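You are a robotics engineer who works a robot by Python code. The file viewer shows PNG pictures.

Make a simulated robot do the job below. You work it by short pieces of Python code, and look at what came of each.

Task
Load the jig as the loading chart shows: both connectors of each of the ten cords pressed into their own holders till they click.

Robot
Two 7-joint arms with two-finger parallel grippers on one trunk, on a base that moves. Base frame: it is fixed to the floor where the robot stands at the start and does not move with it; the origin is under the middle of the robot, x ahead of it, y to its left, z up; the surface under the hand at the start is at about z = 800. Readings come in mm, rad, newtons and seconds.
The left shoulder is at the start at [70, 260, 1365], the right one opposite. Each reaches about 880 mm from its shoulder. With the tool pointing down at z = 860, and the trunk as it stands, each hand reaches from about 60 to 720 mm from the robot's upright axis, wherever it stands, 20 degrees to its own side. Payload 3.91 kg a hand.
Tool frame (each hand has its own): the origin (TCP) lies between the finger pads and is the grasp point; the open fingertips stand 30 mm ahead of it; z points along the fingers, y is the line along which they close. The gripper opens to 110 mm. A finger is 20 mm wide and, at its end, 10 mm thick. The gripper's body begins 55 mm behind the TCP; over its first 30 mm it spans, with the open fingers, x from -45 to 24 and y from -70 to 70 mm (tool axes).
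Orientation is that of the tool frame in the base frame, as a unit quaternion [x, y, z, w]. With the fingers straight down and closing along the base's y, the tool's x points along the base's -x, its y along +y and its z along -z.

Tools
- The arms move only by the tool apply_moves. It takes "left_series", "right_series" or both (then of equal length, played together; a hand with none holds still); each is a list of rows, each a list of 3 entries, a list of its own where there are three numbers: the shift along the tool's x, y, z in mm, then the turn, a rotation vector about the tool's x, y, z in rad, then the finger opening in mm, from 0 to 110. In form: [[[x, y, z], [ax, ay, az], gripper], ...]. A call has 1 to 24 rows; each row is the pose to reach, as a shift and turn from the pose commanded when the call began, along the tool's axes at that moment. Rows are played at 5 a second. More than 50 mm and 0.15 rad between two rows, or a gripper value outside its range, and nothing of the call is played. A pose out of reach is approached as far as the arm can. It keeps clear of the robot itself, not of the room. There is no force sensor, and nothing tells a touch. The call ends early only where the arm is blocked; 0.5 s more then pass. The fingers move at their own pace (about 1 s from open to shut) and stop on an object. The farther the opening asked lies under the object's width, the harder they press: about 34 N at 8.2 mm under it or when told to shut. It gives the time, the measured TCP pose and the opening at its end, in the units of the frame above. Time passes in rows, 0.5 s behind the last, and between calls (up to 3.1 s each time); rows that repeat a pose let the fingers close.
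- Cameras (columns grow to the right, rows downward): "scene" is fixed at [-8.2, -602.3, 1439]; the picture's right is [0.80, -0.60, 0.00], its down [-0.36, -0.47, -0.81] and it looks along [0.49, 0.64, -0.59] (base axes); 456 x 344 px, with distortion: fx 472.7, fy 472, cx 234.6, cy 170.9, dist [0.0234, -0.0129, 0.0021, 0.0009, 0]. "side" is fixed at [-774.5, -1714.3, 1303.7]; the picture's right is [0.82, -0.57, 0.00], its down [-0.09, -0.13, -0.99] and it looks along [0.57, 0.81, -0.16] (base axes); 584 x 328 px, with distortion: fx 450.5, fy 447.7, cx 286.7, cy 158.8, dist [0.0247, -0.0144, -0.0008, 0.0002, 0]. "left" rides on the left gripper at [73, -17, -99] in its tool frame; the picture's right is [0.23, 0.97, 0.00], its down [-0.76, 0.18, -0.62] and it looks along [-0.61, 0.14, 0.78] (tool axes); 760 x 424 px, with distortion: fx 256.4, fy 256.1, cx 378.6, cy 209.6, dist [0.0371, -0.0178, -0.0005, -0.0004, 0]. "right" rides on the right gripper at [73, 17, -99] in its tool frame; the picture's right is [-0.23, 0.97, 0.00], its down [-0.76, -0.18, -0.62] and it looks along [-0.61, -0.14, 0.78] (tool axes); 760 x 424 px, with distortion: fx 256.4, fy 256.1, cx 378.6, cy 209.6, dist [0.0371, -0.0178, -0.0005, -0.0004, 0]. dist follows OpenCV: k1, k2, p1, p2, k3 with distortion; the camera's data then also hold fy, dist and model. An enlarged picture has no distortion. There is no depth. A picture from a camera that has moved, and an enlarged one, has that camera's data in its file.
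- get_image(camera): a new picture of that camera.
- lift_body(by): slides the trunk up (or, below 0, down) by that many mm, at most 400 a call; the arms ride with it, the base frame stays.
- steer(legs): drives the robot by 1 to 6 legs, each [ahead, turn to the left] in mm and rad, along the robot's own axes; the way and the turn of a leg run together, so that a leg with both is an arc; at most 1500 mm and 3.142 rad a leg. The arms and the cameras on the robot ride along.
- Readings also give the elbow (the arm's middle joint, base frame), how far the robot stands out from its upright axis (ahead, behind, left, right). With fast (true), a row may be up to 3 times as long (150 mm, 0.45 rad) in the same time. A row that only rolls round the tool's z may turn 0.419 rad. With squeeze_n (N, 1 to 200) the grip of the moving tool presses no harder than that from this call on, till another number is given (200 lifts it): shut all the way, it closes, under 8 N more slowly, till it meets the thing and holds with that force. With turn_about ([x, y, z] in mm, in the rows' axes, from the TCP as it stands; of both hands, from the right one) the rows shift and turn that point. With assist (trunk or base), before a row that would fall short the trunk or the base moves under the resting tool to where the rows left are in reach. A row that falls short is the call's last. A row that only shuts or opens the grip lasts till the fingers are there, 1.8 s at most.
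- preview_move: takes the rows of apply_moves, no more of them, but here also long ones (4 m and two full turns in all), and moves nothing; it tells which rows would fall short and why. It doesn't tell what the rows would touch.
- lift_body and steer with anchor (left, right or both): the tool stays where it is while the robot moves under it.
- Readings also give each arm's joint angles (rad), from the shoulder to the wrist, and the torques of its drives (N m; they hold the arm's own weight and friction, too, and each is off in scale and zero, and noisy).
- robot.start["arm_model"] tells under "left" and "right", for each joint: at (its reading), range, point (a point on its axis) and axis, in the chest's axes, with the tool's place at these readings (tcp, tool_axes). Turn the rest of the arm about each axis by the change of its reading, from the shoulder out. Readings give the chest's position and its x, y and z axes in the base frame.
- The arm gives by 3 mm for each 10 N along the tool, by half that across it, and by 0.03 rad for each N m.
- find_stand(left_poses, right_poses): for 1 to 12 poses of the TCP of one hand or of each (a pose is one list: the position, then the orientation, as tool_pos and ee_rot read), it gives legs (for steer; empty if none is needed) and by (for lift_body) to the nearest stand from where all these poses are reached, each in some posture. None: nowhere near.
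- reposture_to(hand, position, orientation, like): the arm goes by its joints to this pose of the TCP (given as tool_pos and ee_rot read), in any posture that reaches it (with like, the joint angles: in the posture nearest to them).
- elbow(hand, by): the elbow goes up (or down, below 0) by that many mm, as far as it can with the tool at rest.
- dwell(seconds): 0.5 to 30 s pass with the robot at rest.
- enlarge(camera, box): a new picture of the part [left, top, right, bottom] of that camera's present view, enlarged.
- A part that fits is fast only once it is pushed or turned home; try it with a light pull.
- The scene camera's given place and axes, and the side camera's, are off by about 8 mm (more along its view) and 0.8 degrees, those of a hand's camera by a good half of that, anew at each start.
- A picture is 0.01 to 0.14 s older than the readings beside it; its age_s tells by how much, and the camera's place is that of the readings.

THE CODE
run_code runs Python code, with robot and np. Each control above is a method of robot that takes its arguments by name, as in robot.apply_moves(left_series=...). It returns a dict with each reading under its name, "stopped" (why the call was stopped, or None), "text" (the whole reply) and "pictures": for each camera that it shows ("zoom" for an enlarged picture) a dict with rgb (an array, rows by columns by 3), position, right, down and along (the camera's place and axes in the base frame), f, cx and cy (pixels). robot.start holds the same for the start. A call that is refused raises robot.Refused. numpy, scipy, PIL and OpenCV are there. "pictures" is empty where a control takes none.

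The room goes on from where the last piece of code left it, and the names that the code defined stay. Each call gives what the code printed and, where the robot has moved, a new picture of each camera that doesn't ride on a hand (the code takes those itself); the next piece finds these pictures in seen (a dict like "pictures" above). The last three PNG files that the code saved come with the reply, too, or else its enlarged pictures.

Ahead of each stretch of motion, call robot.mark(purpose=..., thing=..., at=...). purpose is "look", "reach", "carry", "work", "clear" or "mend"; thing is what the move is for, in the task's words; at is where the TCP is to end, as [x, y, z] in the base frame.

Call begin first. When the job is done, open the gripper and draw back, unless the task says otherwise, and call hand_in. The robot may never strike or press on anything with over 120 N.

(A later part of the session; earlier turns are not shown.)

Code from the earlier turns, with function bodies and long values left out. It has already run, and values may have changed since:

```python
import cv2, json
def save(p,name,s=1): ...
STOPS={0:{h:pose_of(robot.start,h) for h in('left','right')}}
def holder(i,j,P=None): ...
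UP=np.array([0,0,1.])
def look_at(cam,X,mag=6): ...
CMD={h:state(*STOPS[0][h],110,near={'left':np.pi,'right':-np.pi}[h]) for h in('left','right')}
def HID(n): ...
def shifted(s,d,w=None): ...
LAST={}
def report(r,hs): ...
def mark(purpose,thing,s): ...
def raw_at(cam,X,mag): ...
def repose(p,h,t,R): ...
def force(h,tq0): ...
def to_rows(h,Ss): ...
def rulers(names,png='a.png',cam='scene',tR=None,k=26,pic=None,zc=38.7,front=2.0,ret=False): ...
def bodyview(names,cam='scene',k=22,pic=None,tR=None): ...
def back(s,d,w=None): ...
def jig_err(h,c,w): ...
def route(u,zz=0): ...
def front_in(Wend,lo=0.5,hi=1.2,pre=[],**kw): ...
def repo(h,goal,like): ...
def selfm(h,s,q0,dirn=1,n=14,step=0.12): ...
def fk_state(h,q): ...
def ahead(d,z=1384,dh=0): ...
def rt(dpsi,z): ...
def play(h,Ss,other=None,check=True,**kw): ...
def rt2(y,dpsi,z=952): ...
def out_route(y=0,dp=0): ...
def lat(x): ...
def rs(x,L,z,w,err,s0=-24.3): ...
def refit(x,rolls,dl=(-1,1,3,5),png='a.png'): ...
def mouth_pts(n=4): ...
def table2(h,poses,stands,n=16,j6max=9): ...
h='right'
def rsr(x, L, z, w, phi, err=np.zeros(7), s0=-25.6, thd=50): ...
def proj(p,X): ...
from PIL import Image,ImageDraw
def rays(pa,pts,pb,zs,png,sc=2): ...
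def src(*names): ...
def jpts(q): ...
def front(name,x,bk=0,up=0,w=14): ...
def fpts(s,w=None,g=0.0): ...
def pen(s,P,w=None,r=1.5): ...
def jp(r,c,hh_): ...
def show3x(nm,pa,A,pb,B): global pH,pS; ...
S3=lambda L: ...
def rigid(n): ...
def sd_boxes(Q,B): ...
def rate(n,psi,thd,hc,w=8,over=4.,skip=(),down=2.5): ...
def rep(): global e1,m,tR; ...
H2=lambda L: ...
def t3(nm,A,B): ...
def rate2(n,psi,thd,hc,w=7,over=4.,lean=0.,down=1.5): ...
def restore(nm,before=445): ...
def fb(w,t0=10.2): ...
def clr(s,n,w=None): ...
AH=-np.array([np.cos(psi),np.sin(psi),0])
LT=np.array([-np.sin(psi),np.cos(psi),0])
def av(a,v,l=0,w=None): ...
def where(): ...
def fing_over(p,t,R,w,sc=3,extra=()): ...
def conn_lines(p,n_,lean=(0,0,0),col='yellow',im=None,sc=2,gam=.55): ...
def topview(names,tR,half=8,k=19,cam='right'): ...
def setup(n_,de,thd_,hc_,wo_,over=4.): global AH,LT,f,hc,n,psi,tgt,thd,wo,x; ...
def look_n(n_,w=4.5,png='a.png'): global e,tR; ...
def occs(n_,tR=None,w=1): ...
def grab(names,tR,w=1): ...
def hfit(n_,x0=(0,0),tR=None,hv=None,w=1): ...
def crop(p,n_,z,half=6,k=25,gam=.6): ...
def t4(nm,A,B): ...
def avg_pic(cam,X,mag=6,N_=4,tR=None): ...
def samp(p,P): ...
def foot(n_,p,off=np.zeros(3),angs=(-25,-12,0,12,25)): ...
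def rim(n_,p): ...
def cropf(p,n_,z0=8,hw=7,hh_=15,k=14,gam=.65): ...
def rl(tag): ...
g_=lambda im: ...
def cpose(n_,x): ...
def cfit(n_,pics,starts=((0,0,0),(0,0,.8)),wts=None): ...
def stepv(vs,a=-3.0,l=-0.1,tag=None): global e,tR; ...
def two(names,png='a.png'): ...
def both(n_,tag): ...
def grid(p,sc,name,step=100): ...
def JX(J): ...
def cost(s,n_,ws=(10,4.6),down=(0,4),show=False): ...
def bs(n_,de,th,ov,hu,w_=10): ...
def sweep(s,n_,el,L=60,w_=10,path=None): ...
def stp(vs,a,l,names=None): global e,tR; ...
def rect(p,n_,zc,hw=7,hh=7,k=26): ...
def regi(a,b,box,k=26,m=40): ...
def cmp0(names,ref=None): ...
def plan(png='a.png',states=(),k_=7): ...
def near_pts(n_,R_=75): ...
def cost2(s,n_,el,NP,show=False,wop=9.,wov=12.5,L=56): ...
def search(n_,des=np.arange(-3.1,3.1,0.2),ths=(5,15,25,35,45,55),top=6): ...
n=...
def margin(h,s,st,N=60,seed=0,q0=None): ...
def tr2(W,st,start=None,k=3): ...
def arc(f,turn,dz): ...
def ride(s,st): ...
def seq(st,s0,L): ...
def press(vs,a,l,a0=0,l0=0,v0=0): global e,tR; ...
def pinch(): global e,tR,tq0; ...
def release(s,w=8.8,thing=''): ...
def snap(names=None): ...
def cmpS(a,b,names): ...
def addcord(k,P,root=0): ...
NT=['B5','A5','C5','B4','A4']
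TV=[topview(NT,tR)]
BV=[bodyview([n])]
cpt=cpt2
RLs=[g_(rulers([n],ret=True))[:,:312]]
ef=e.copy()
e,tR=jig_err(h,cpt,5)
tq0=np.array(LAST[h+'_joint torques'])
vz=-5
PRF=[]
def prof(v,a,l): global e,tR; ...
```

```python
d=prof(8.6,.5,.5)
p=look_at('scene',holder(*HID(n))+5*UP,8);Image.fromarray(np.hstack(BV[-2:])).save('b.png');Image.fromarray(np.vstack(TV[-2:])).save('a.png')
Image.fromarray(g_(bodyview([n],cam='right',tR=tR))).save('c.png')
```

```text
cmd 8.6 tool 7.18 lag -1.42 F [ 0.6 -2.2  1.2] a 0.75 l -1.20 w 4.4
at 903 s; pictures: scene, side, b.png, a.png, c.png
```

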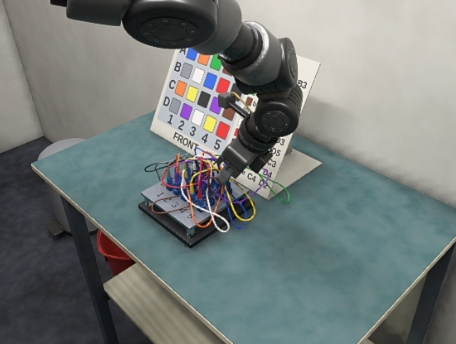

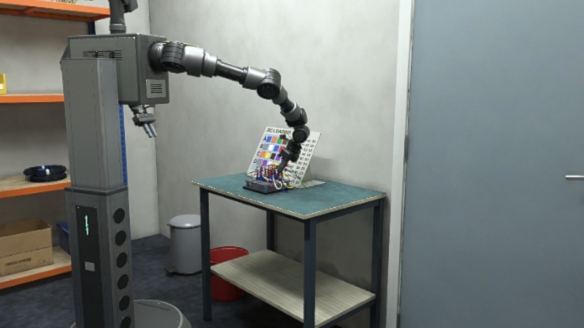

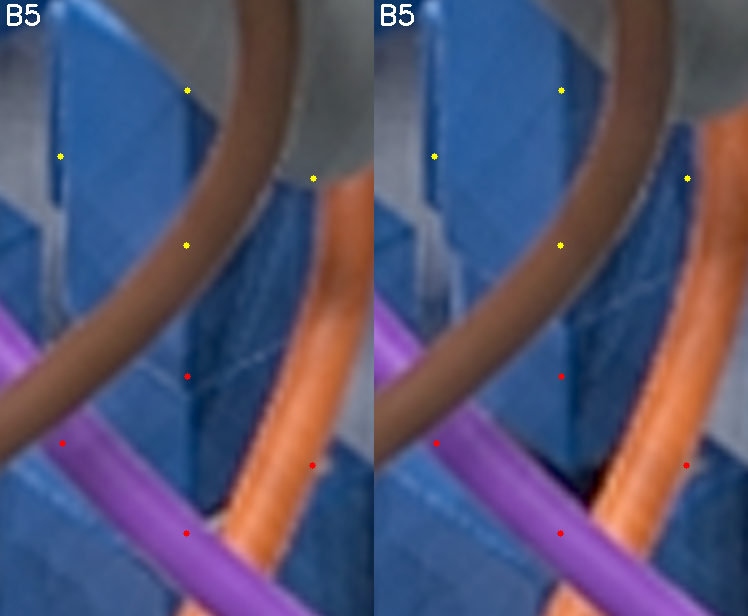

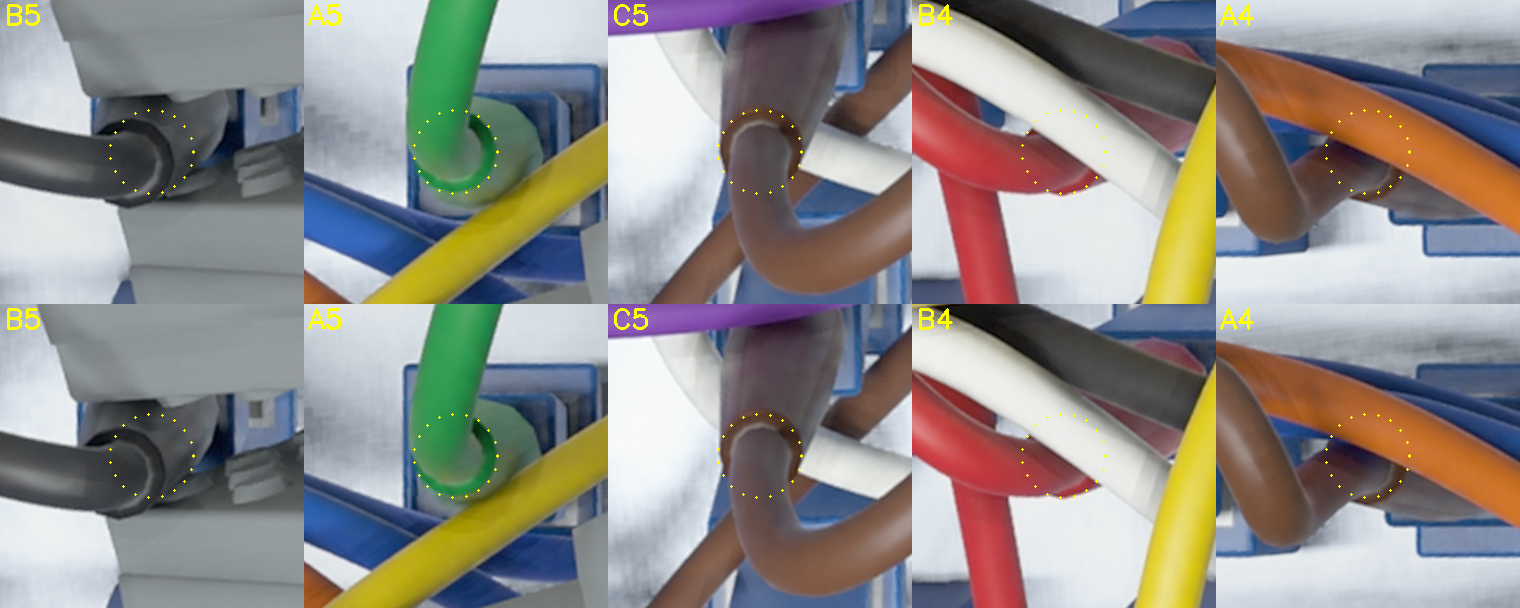

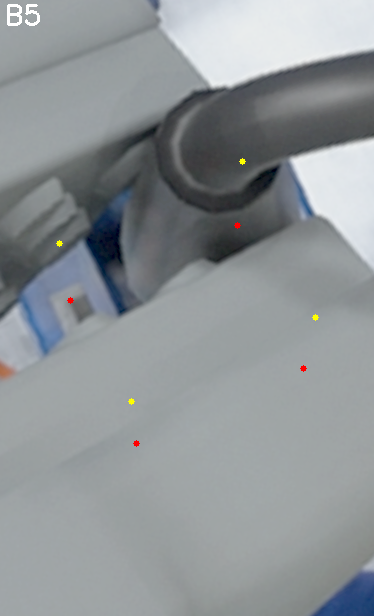

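```python
mark('mend','black connector in B5',av(0,-6))
d=prof(5.0,.7,1.0);tq0=np.array(LAST[h+'_joint torques'])
Image.fromarray(np.hstack(BV[-3:])).save('b.png');Image.fromarray(np.vstack(TV[-2:])).save('a.png')
```

```text
cmd 5.0 tool 3.68 lag -1.32 F [ 0.1 -2.2 -1. ] a 1.31 l -0.46 w 4.4
at 904 s; pictures: scene, side, b.png, a.png
```

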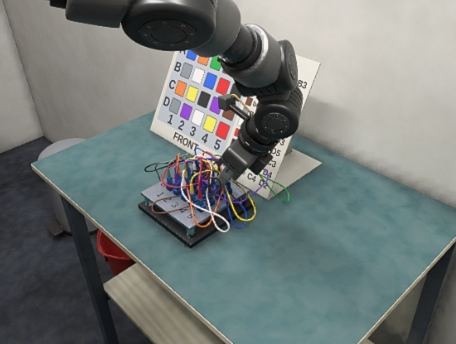

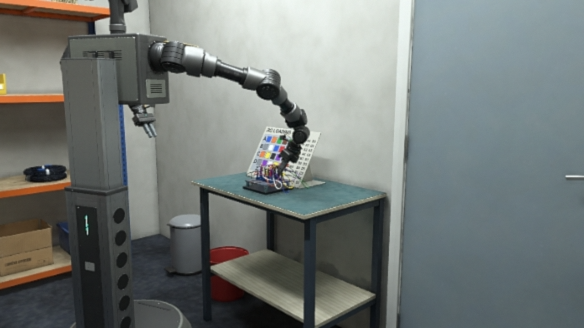

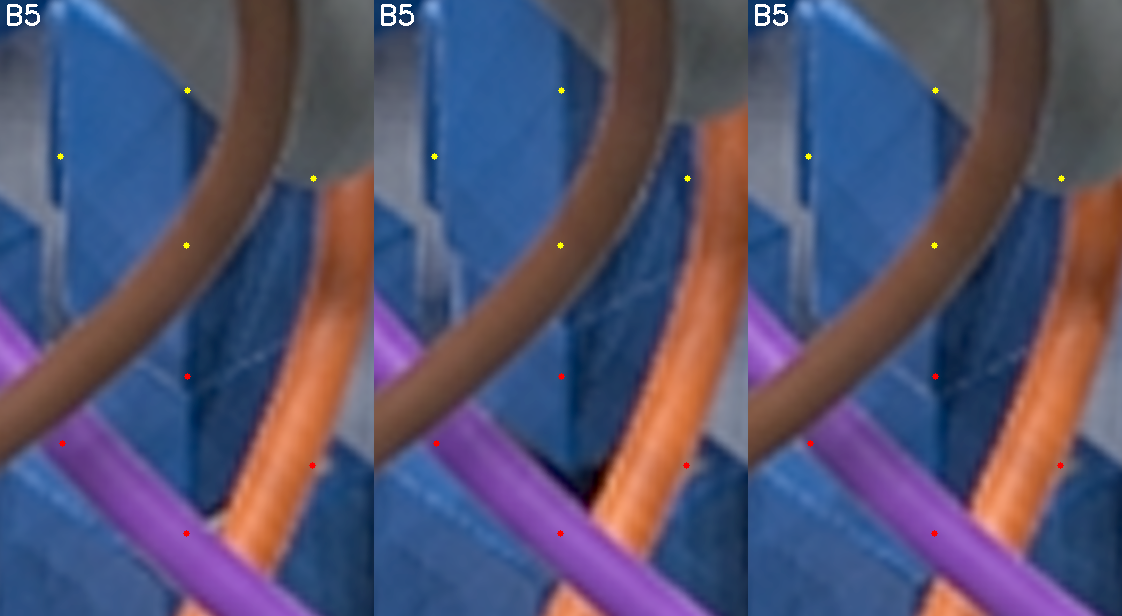

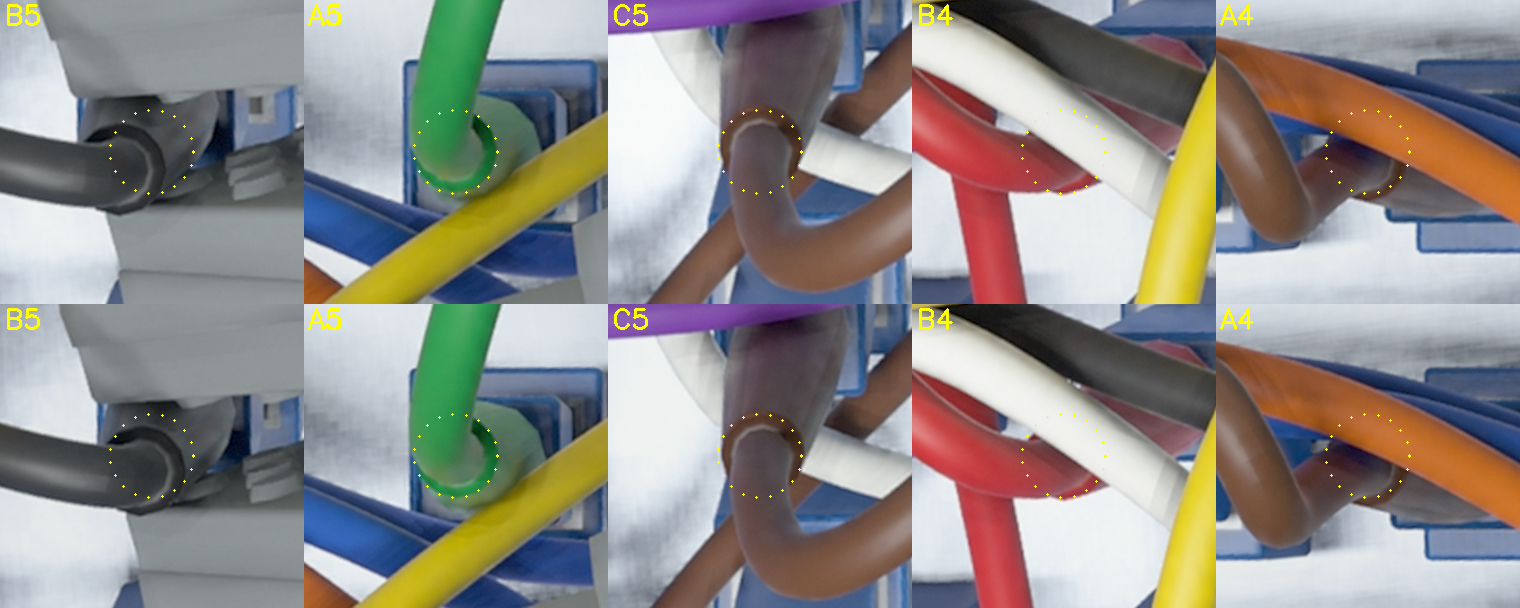

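```python
Fz=0
for v in(2.5,0,-2,-4,-6,-8,-10,-12,-14,-16):
    Fn=max(0,-Fz)+2;d=prof(v,0.0+0.09*Fn,0.9+0.11*Fn);Fz=PRF[-1][2]
    if d[2]>2.5 and v<1: break
Image.fromarray(np.vstack([np.hstack(BV[-8:-4]),np.hstack(BV[-4:])])).save('b.png');Image.fromarray(np.hstack([t[:,:304] for t in TV[-5:]])).save('a.png')
```

```text
cmd 2.5 tool 2.49 lag -0.01 F [-1.7  0.4 -3.8] a 1.28 l -0.44 w 4.4
cmd 0.0 tool 1.37 lag 1.37 F [ 0.1 -0.  -5.3] a 1.47 l -0.37 w 4.4
cmd -2.0 tool 0.31 lag 2.31 F [-0.5  1.3 -8.6] a 0.91 l -0.87 w 4.4
cmd -4.0 tool -0.17 lag 3.83 F [-0.8 -1.2 -8.7] a 0.99 l -0.67 w 4.4
cmd -6.0 tool -4.47 lag 1.53 F [-1.4 -1.3 -6.9] a 1.05 l -0.51 w 4.4
cmd -8.0 tool -4.67 lag 3.33 F [ -0.5  -0.2 -10. ] a 1.10 l -0.56 w 4.4
cmd -10.0 tool -4.86 lag 5.14 F [ -0.5  -1.4 -12.8] a 1.14 l -0.54 w 4.4
cmd -12.0 tool -4.98 lag 7.02 F [ -0.9   0.3 -17.2] a 1.13 l -0.50 w 4.4
cmd -14.0 tool -5.76 lag 8.24 F [ -0.7  -0.3 -21.6] a 1.05 l -0.56 w 4.4
cmd -16.0 tool -6.02 lag 9.98 F [ -0.8  -1.4 -21.9] a 1.10 l -0.25 w 4.4
at 908 s; pictures: scene, side, b.png, a.png
```

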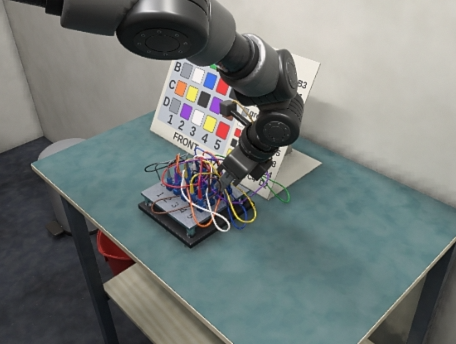

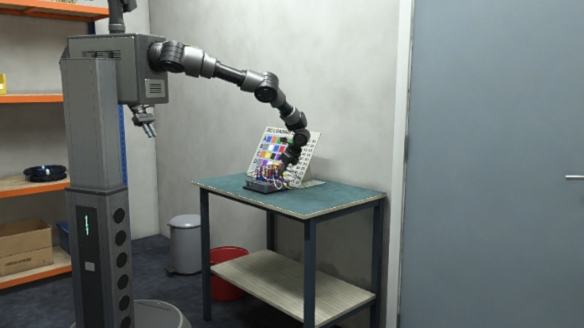

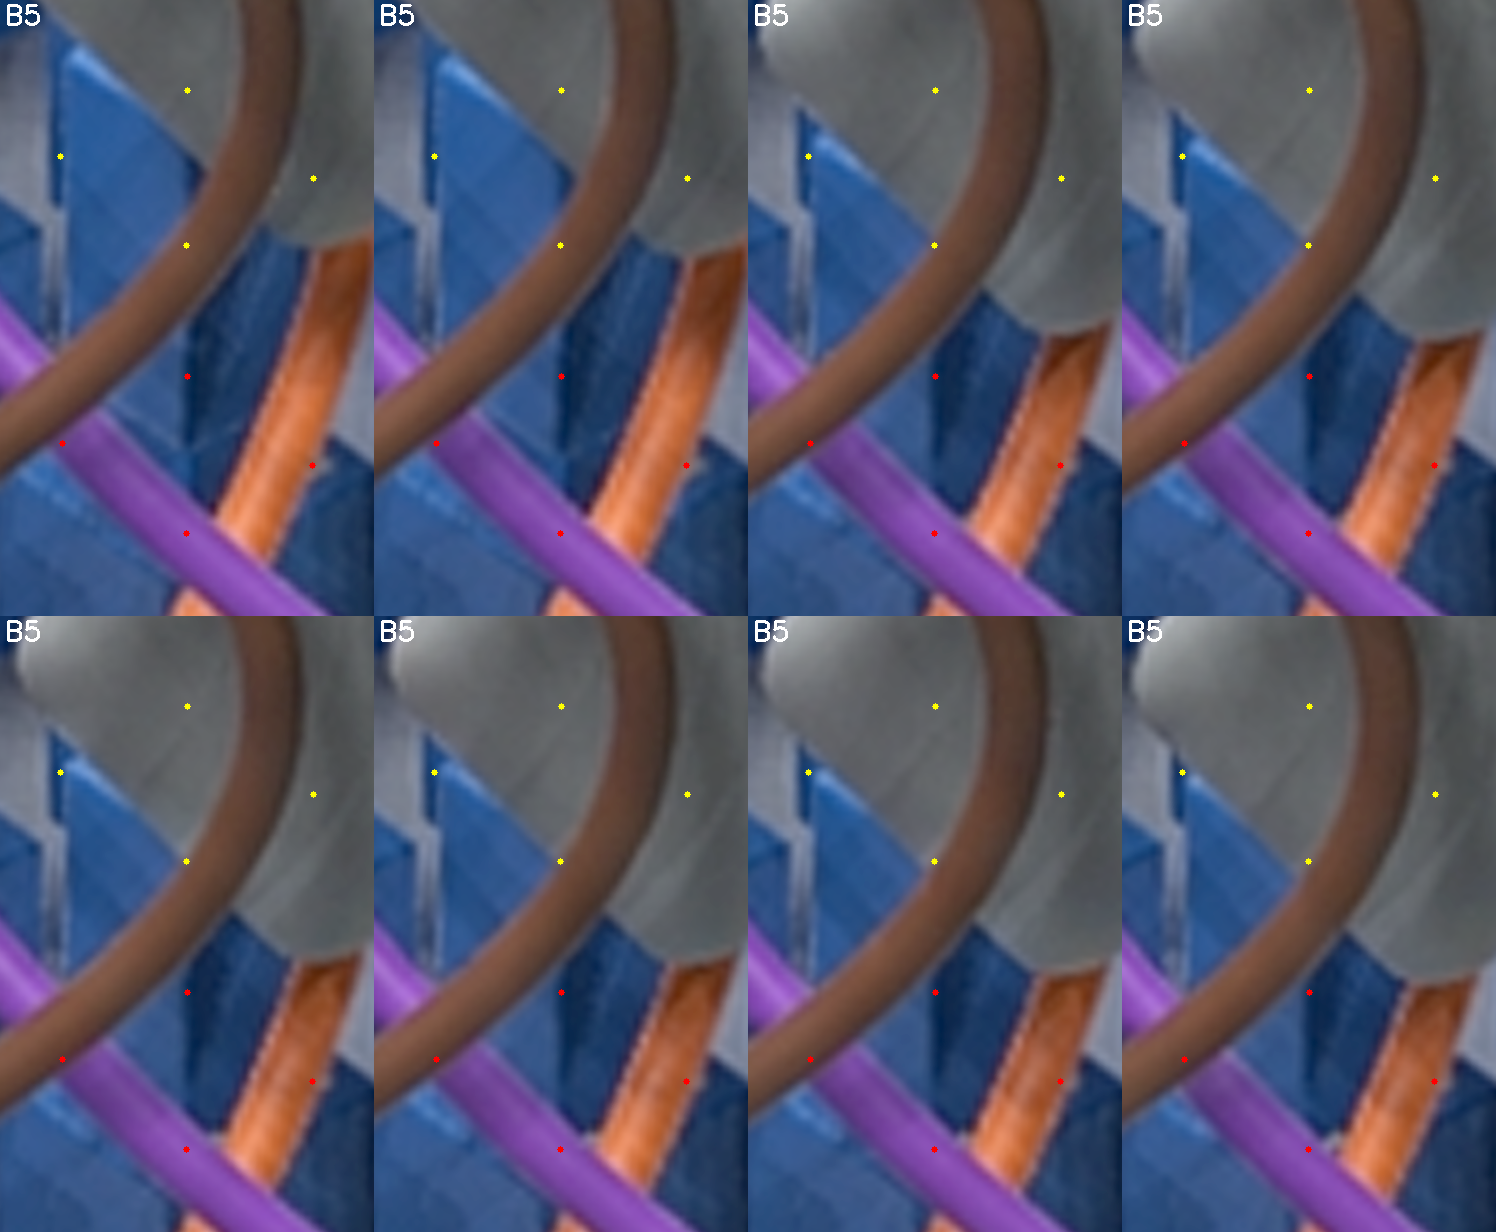

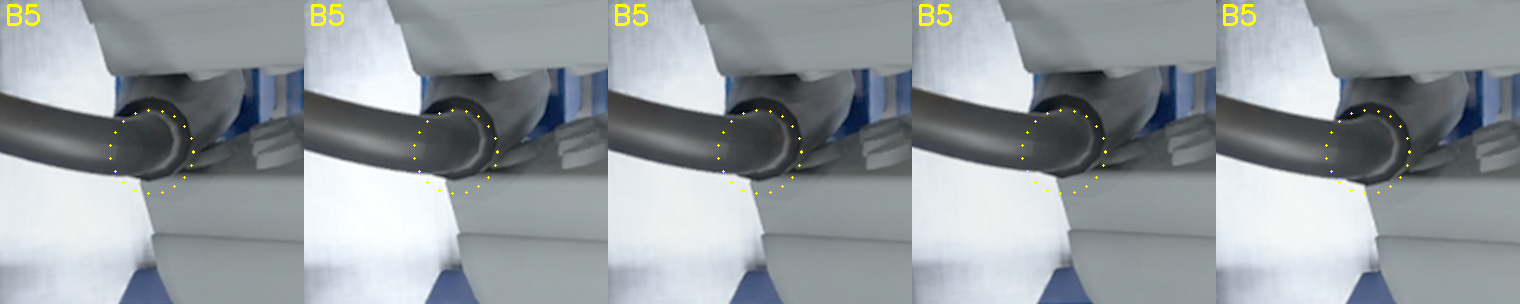

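```python
import os,glob
print(os.getcwd());fl=sorted(glob.glob('*.png'),key=os.path.getmtime);print(len(fl),fl[:40],fl[-10:])
pics=[k for k,v in globals().items() if isinstance(v,dict) and 'rgb' in v];print(pics)
print(len(STOPS),type(STOPS[0]) if len(STOPS) else None,[k for k in (STOPS[0] if isinstance(STOPS[0],dict) else [])])
```

```text
/workdir/runs/start0
6 ['L0.png', 'R0.png', 'z.png', 'c.png', 'b.png', 'a.png'] ['L0.png', 'R0.png', 'z.png', 'c.png', 'b.png', 'a.png']
['L0', 'R0', 'zj', 'zj2', 'zl', 'za', 'zf1', 'zf2', 'zf3', 'zLa', 'zLb', 'zLc', 'zRa', 'zRb', 'zRc', 'p', 'zs1', 'zs2', 'zr1', 'zl1', 'zr2', 'zsj', 'zh', 'zcn', 'pr', 'z1', 'sd_', 'pl', 'zf', 'ph', 'zA', 'zB', 'zC', 'pd', 'pA', 'pB', 'p1', 'p2', 'pS', 'pD', 'pL', 'pH', 'pw', 'pb', 'pg', 'pb2', 'pH4', 'ps2', 'pP', 'pHL', 'pH2', 'ps1', 'pso', 'pO', 'psp', 'pZ', 'pS6', 'pD6', 'pS3', 'pD5', '_pH', '_pS', 'pp', 'pz', 'p2r', 'p3', 'psc', 'pa', 'pH3', 'pS2', 'pN', 'pH1', 'pS1', 'pH5', 'pS4']
5 <class 'dict'> ['left', 'right']
at 908 s; pictures: none, as the robot has not moved
```

```python
L_=[]
for k in pics:
    p=globals()[k]
    try:
        uv=proj(p,np.array([holder(i,j) for i in range(4) for j in range(5)]));Hh,Ww=p['rgb'].shape[:2];ins=((uv[:,0]>0)&(uv[:,0]<Ww)&(uv[:,1]>0)&(uv[:,1]<Hh)).sum()
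        dist=(holder(1.5,2)-p['position'])@p['along']
        if ins and dist>0: L_.append((p['f']/dist,k,int(ins)))
    except Exception as ex: pass
L_.sort(reverse=True);print([(round(a,1),b,c) for a,b,c in L_])
ims=[]
for a,k,c in L_[:16]:
    im=cv2.resize(np.clip(globals()[k]['rgb'],0,255).astype(np.uint8),(380,212));cv2.putText(im,k,(4,24),0,.9,(255,255,0),2);ims.append(im)
Image.fromarray(np.vstack([np.hstack(ims[i:i+4]) for i in range(0,16,4)])).save('a.png')
```

```text
[(np.float64(15.4), 'pb', 3), (np.float64(15.4), 'pa', 2), (np.float64(9.8), 'pz', 5), (np.float64(7.6), 'zh', 1), (np.float64(6.9), 'p3', 6), (np.float64(5.4), 'pw', 17), (np.float64(5.3), 'pH3', 9), (np.float64(4.6), 'pH4', 18), (np.float64(4.6), 'pH5', 12), (np.float64(3.8), 'pH1', 16), (np.float64(3.7), 'pH2', 15), (np.float64(3.4), 'pN', 14), (np.float64(3.0), 'pHL', 20), (np.float64(3.0), 'zj2', 18), (np.float64(2.9), 'pS6', 19), (np.float64(2.9), 'pA', 14), (np.float64(2.9), 'p1', 19), (np.float64(2.8), 'p2', 20), (np.float64(2.8), 'p2r', 20), (np.float64(2.8), 'pH', 16), (np.float64(2.3), 'pS4', 20), (np.float64(2.2), 'pS2', 20), (np.float64(2.2), 'pS1', 20), (np.float64(2.1), 'zsj', 20), (np.float64(1.8), 'pD', 20), (np.float64(1.8), 'zl', 3), (np.float64(1.8), 'zj', 20), (np.float64(1.7), 'L0', 3), (np.float64(1.7), '_pH', 20), (np.float64(1.6), 'pS', 20), (np.float64(1.5), 'pS3', 6), (np.float64(1.4), 'zs2', 17), (np.float64(1.3), 'ph', 20), (np.float64(1.3), 'zs1', 6), (np.float64(1.2), 'pd', 20), (np.float64(1.2), 'pD6', 20), (np.float64(1.2), 'pD5', 20), (np.float64(1.2), 'zC', 1), (np.float64(1.2), 'R0', 1), (np.float64(1.0), 'pl', 6), (np.float64(0.5), 'pr', 20), (np.float64(0.5), '_pS', 20), (np.float64(0.4), 'z1', 20), (np.float64(0.2), 'sd_', 20)]
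at 908 s; pictures: a.png
```

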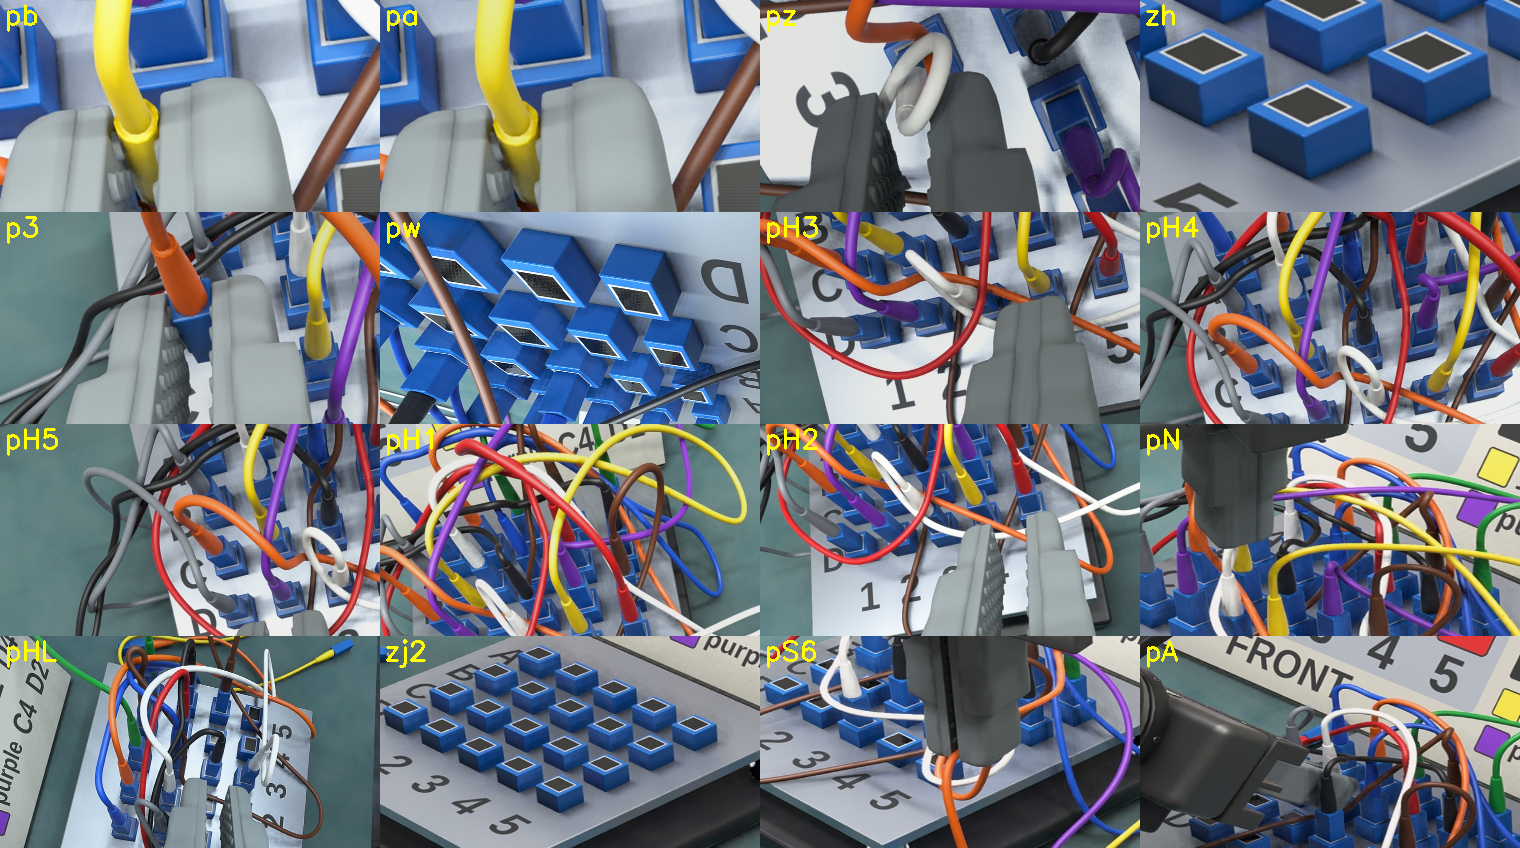

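```python
mark('work','black connector in B5',av(0,-6))
d=prof(-18,2.4,3.8);vz=d[2]
d=press([-15,-11.5,vz-1,vz+1.4],0.9,1.0,a0=2.4,l0=3.8,v0=-18);vz=d[2];print('rest',vz)
for k in(3.5,5,6.2,7.4,8.6,10):
    d=prof(vz+k,0.7-.05*k,0.9-.08*k)
    if d[2]>vz+1.3: break
Image.fromarray(np.vstack([np.hstack(BV[-8:-4]),np.hstack(BV[-4:])])).save('b.png');Image.fromarray(np.hstack([t[:,:304] for t in TV[-5:]])).save('a.png')
```

```text
cmd -18.0 tool -8.90 lag 9.10 F [ -2.9  -1.5 -20. ] a 1.54 l 0.16 w 4.7
t=910.2 right tip [400.82  12.68 879.13] err [-0.08  1.64 -0.38] [0.0016, 0.0086, 0.0027] w 4.7 q [ 1.14  0.95 -2.04  0.86 -0.56  0.83 -2.78] chest 1404.2
jig fit [23] 0.15 err [-0.15 -0.17 -0.6 ] [0.0011, 0.0078, 0.0031]
tool at a 1.26 v -8.70 left -0.14
cmd -7.5 tool -8.70 lag -1.20 F [-0.7 -2.1  1.7]
rest -8.704124171666649
cmd -5.2 tool -8.69 lag -3.49 F [-0.4 -1.3  4.8] a 1.27 l -0.06 w 4.7
cmd -3.7 tool -8.47 lag -4.76 F [ 0.  -1.6 10.1] a 1.29 l -0.24 w 4.7
cmd -2.5 tool -8.41 lag -5.90 F [ 0.8 -1.7 13.7] a 1.34 l -0.44 w 4.7
cmd -1.3 tool -8.13 lag -6.82 F [ 1.5 -1.4 16.3] a 1.45 l -0.68 w 4.7
cmd -0.1 tool -4.75 lag -4.65 F [ 0.8  0.6 11.6] a 1.46 l -1.38 w 4.4
at 912 s; pictures: scene, side, b.png, a.png
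```

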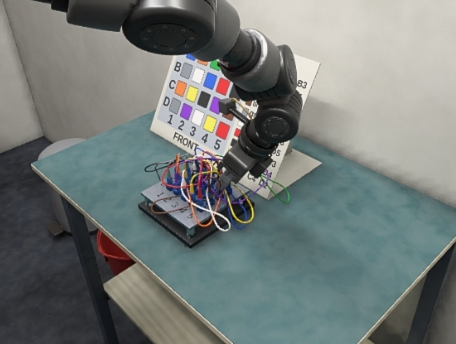

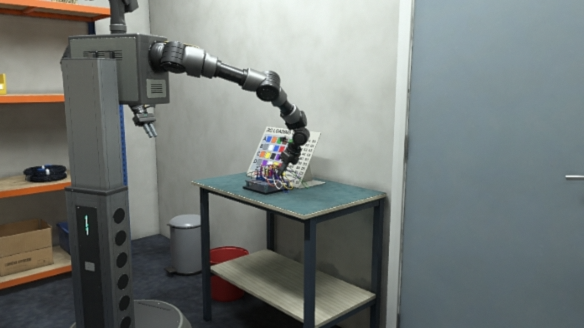

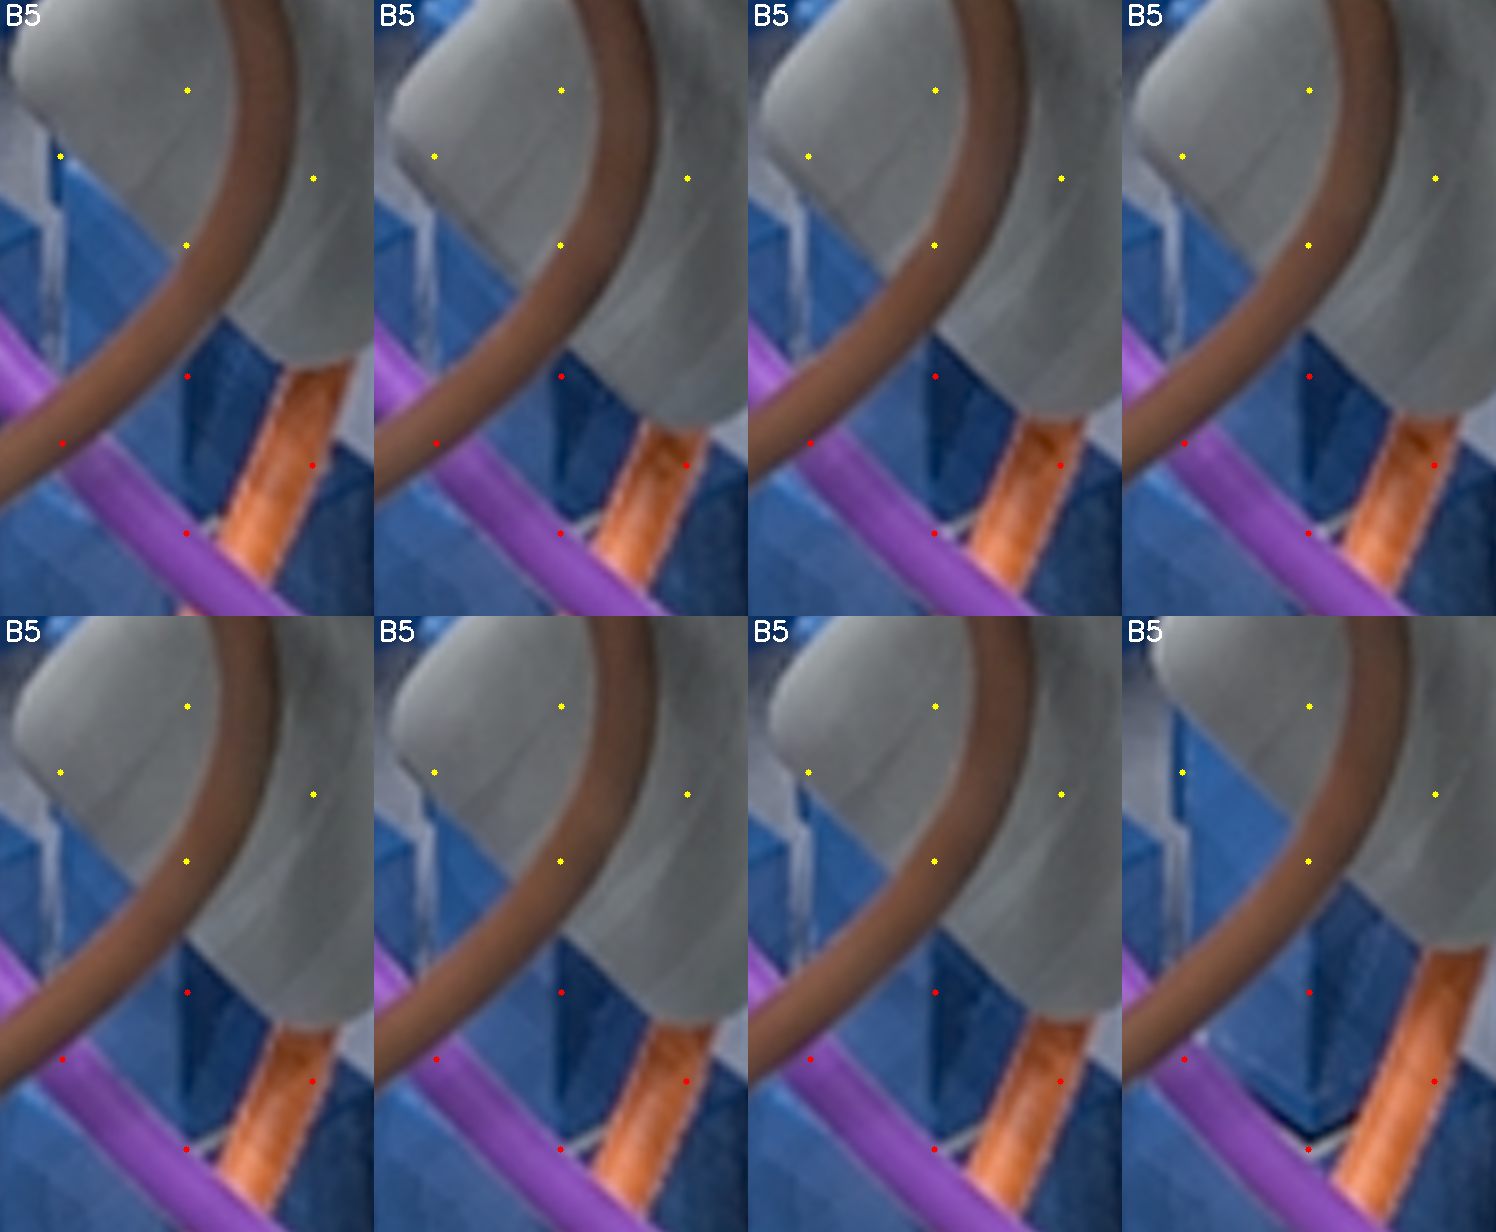

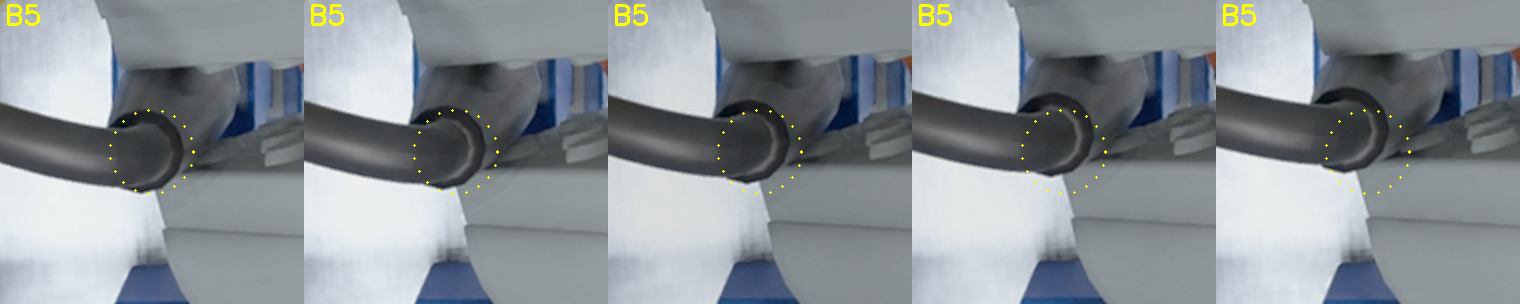

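```python
mark('mend','black connector in B5',av(0,-9))
play(h,[av(a,v,l,0)-ef for v,a,l in((-4,.3,1.0),(-8,.5,1.6),(-12,.9,2.2),(-15.5,1.3,2.9),(-18,1.6,3.3),(-19.5,1.7,3.5))],check=False)
F=force(h,tq0);e,tR=jig_err(h,cpt,5);d=where();print(F);TV.append(topview(NT,tR));RLs=[g_(rulers([n],ret=True))[:,:312]];vz=d[2]
Image.fromarray(TV[-1]).save('a.png');Image.fromarray(np.hstack(RLs)).save('c.png')
```

```text
t=913.6 right tip [400.44  11.48 879.08] err [ 1.5   2.18 11.56] [-0.0022, 0.0274, -0.0106] w 4.6 q [ 1.12  0.94 -2.03  0.83 -0.54  0.86 -2.78] chest 1405.2
jig fit [26] 0.17 err [ 1.61  1.38 11.3 ] [-0.0025, 0.0268, -0.01]
tool at a 1.35 v -8.80 left 0.13
[ -1.61  -0.71 -22.06]
at 914 s; pictures: scene, side, a.png, c.png
```

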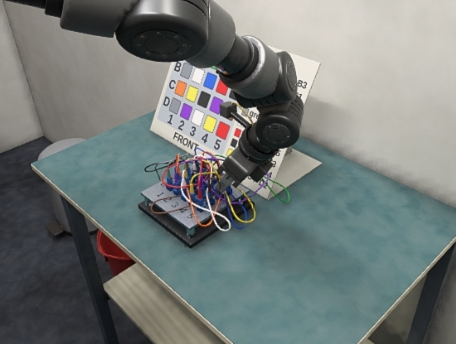

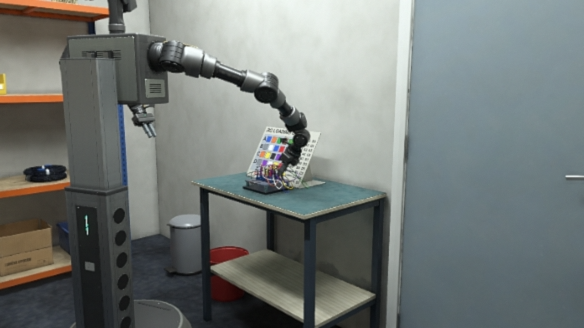

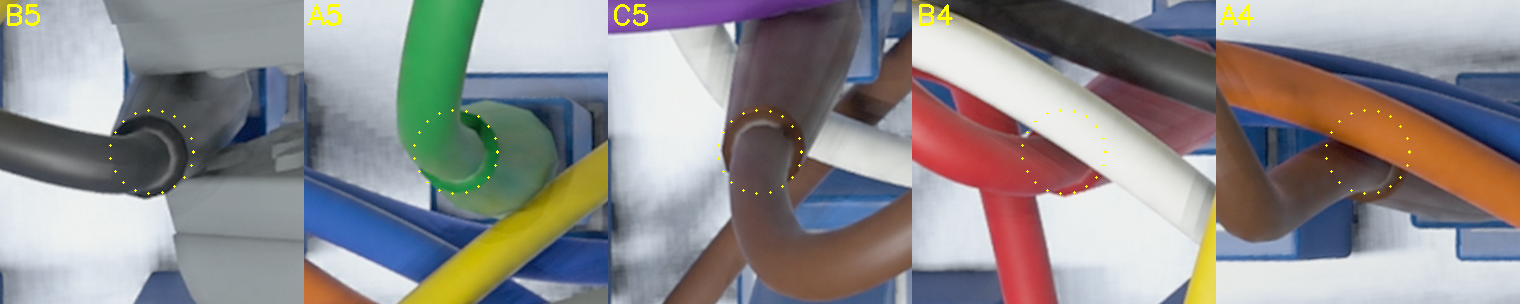

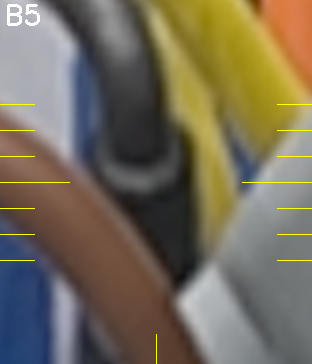

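```python
play(h,[av(a,v,l,0)-ef for v,a,l in((-21,1.7,3.6),(-22.3,1.7,3.7))],check=False)
F=force(h,tq0);e,tR=jig_err(h,cpt,5);d=where();print(F);TV.append(topview(NT,tR));RLs.append(g_(rulers([n],ret=True))[:,:312]);vz=d[2]
d=press([-19,-15.5,vz-1,vz+1.2],d@AH-0.5,1.0,a0=1.7,l0=3.7,v0=-22.3);RLs.append(g_(rulers([n],ret=True))[:,:312])
Image.fromarray(np.vstack(TV[-3:])).save('a.png');Image.fromarray(np.hstack(RLs)).save('c.png')
```

```text
t=914.2 right tip [401.13  12.15 875.29] err [ 2.38  2.92 10.58] [-0.0015, 0.0282, -0.0102] w 4.6 q [ 1.11  0.93 -2.03  0.81 -0.53  0.87 -2.78] chest 1404.9
jig fit [22] 0.21 err [ 2.1   1.25 10.79] [-0.0024, 0.0275, -0.0096]
tool at a 1.66 v -12.11 left -0.07
[ -1.8  -0.4 -22.7]
t=915.4 right tip [400.4   11.91 875.34] err [-0.61  1.11 -0.76] [0.0009, 0.0128, 0.0018] w 5.0 q [ 1.13  0.94 -2.04  0.84 -0.55  0.84 -2.78] chest 1404.3
jig fit [22] 0.21 err [ 0.05 -0.04 -0.45] [0.0004, 0.0123, 0.0023]
tool at a 1.48 v -11.96 left -0.38
cmd -10.9 tool -11.96 lag -1.05 F [ 0.4 -2.1  0.8]
at 915 s; pictures: scene, side, b.png, a.png, c.png
```

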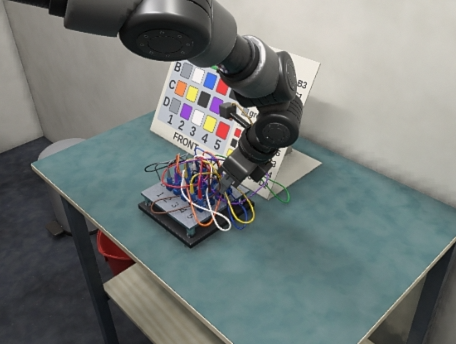

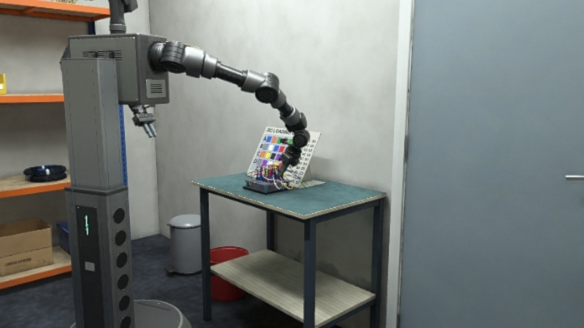

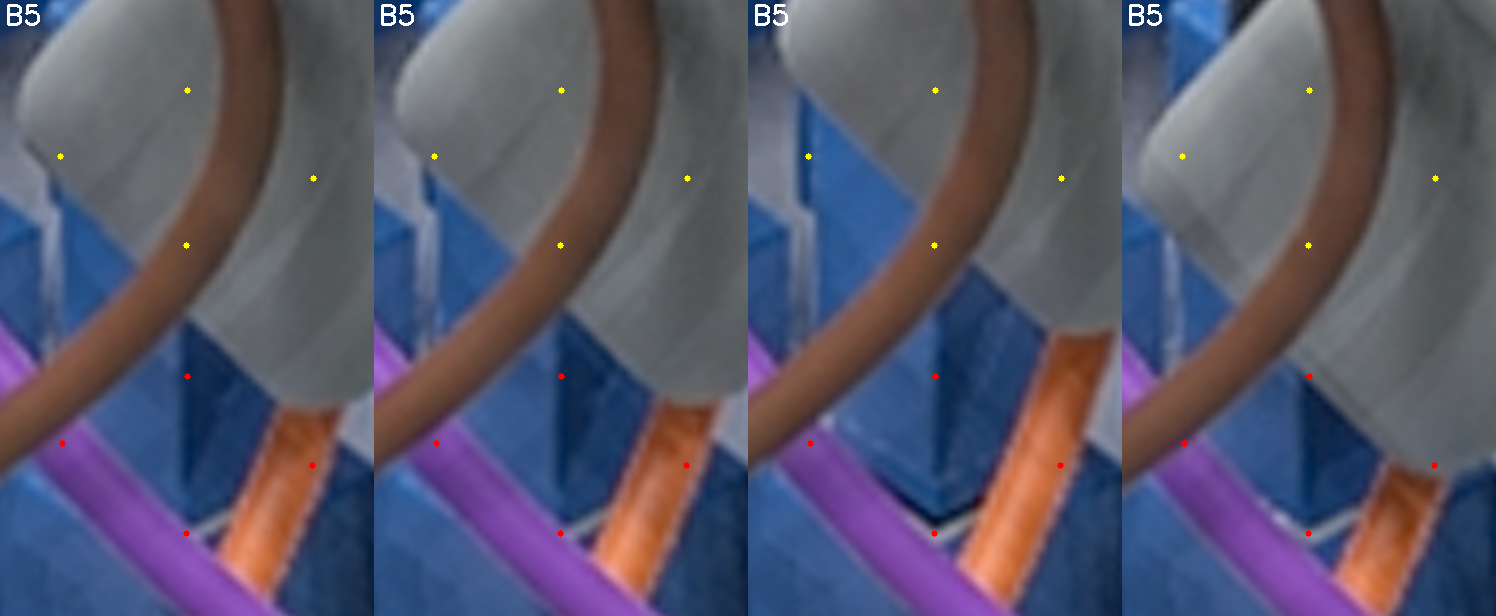

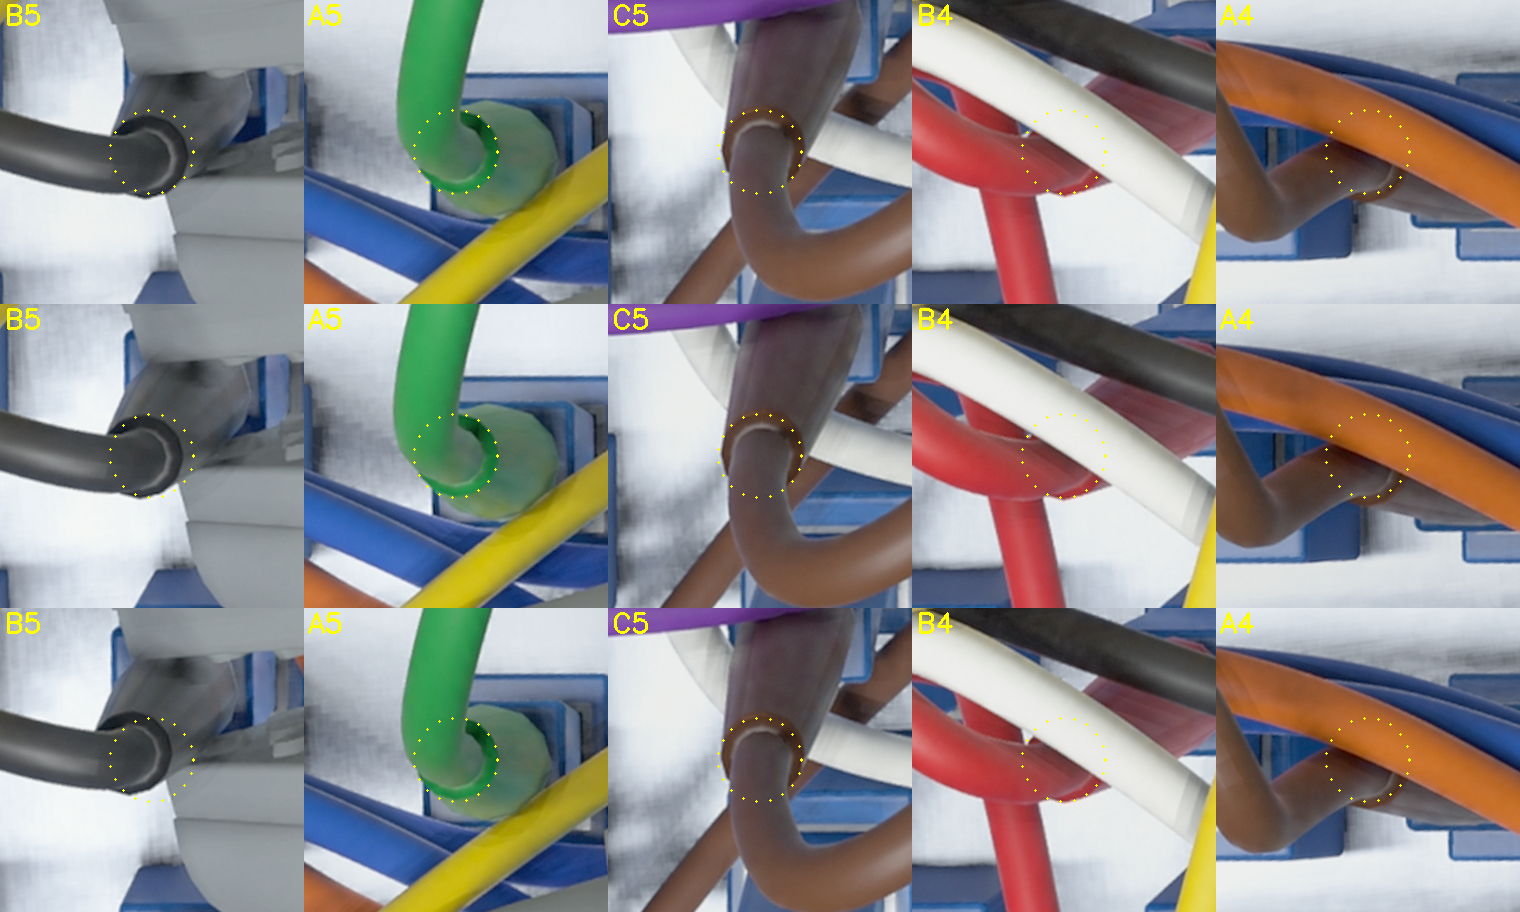

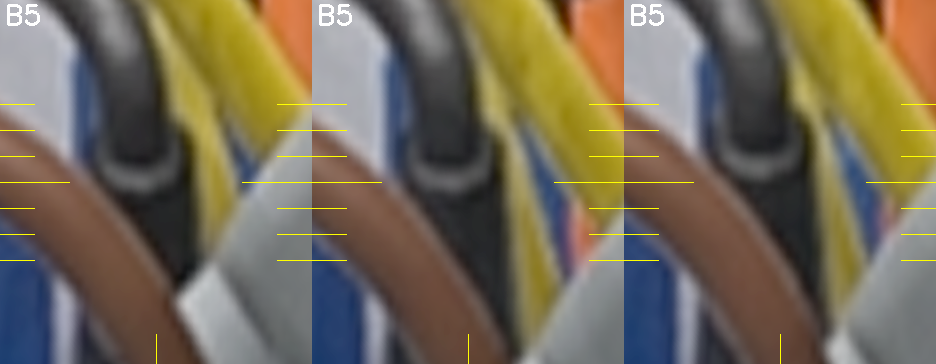

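```python
s=CMD[h].copy();s=shifted(s,0.4*AH+0.3*LT-0.2*UP);mark('clear','black connector in B5',back(s,50));release(s,9.6)
s=CMD[h].copy();Ss=[back(shifted(s,a*AH),k) for a,k in((1.5,2),(3,8),(4,20),(4,35),(4,48),(4,54))];play(h,Ss,squeeze_n=200)
e,tR=jig_err(h,cpt,9.6);where()
Image.fromarray(np.vstack([g_(rulers(['B5','A5','C5','D4','D5'],ret=True))[:,:1520],topview(['B5','A5','C5','D4','D5'],tR)])).save('a.png');Image.fromarray(g_(bodyview(['B5','A5','C5','D4']))).save('b.png')
save(repose(raw_at(h,holder(*HID('A5'))+30*UP,3.),h,*tR),'c.png',1.8)
```

```text
t=916.4 right tip [400.09  11.13 875.38] err [-0.81  0.82 -0.52] [-0.002, 0.0082, 0.0002] w 5.7 q [ 1.13  0.94 -2.04  0.85 -0.55  0.83 -2.78] chest 1404.5
t=918.3 right tip [400.71  11.8  874.74] err [-0.18  1.49 -1.16] [0.0006, 0.0059, 0.0047] w 9.3 q [ 1.13  0.94 -2.04  0.84 -0.56  0.84 -2.78] chest 1404.5
t=920.1 right tip [413.34 -20.31 920.48] err [-0.54 -0.71 -1.22] [-0.0018, 0.0062, 0.0066] w 9.3 q [ 1.26  1.01 -2.12  0.87 -0.63  0.89 -2.83] chest 1404.5
jig fit [41] 0.25 err [-0.12 -0.8  -1.9 ] [0.0001, 0.0062, 0.0067]
tool at a 35.13 v 32.19 left 0.38
at 920 s; pictures: scene, side, a.png, b.png, c.png
```

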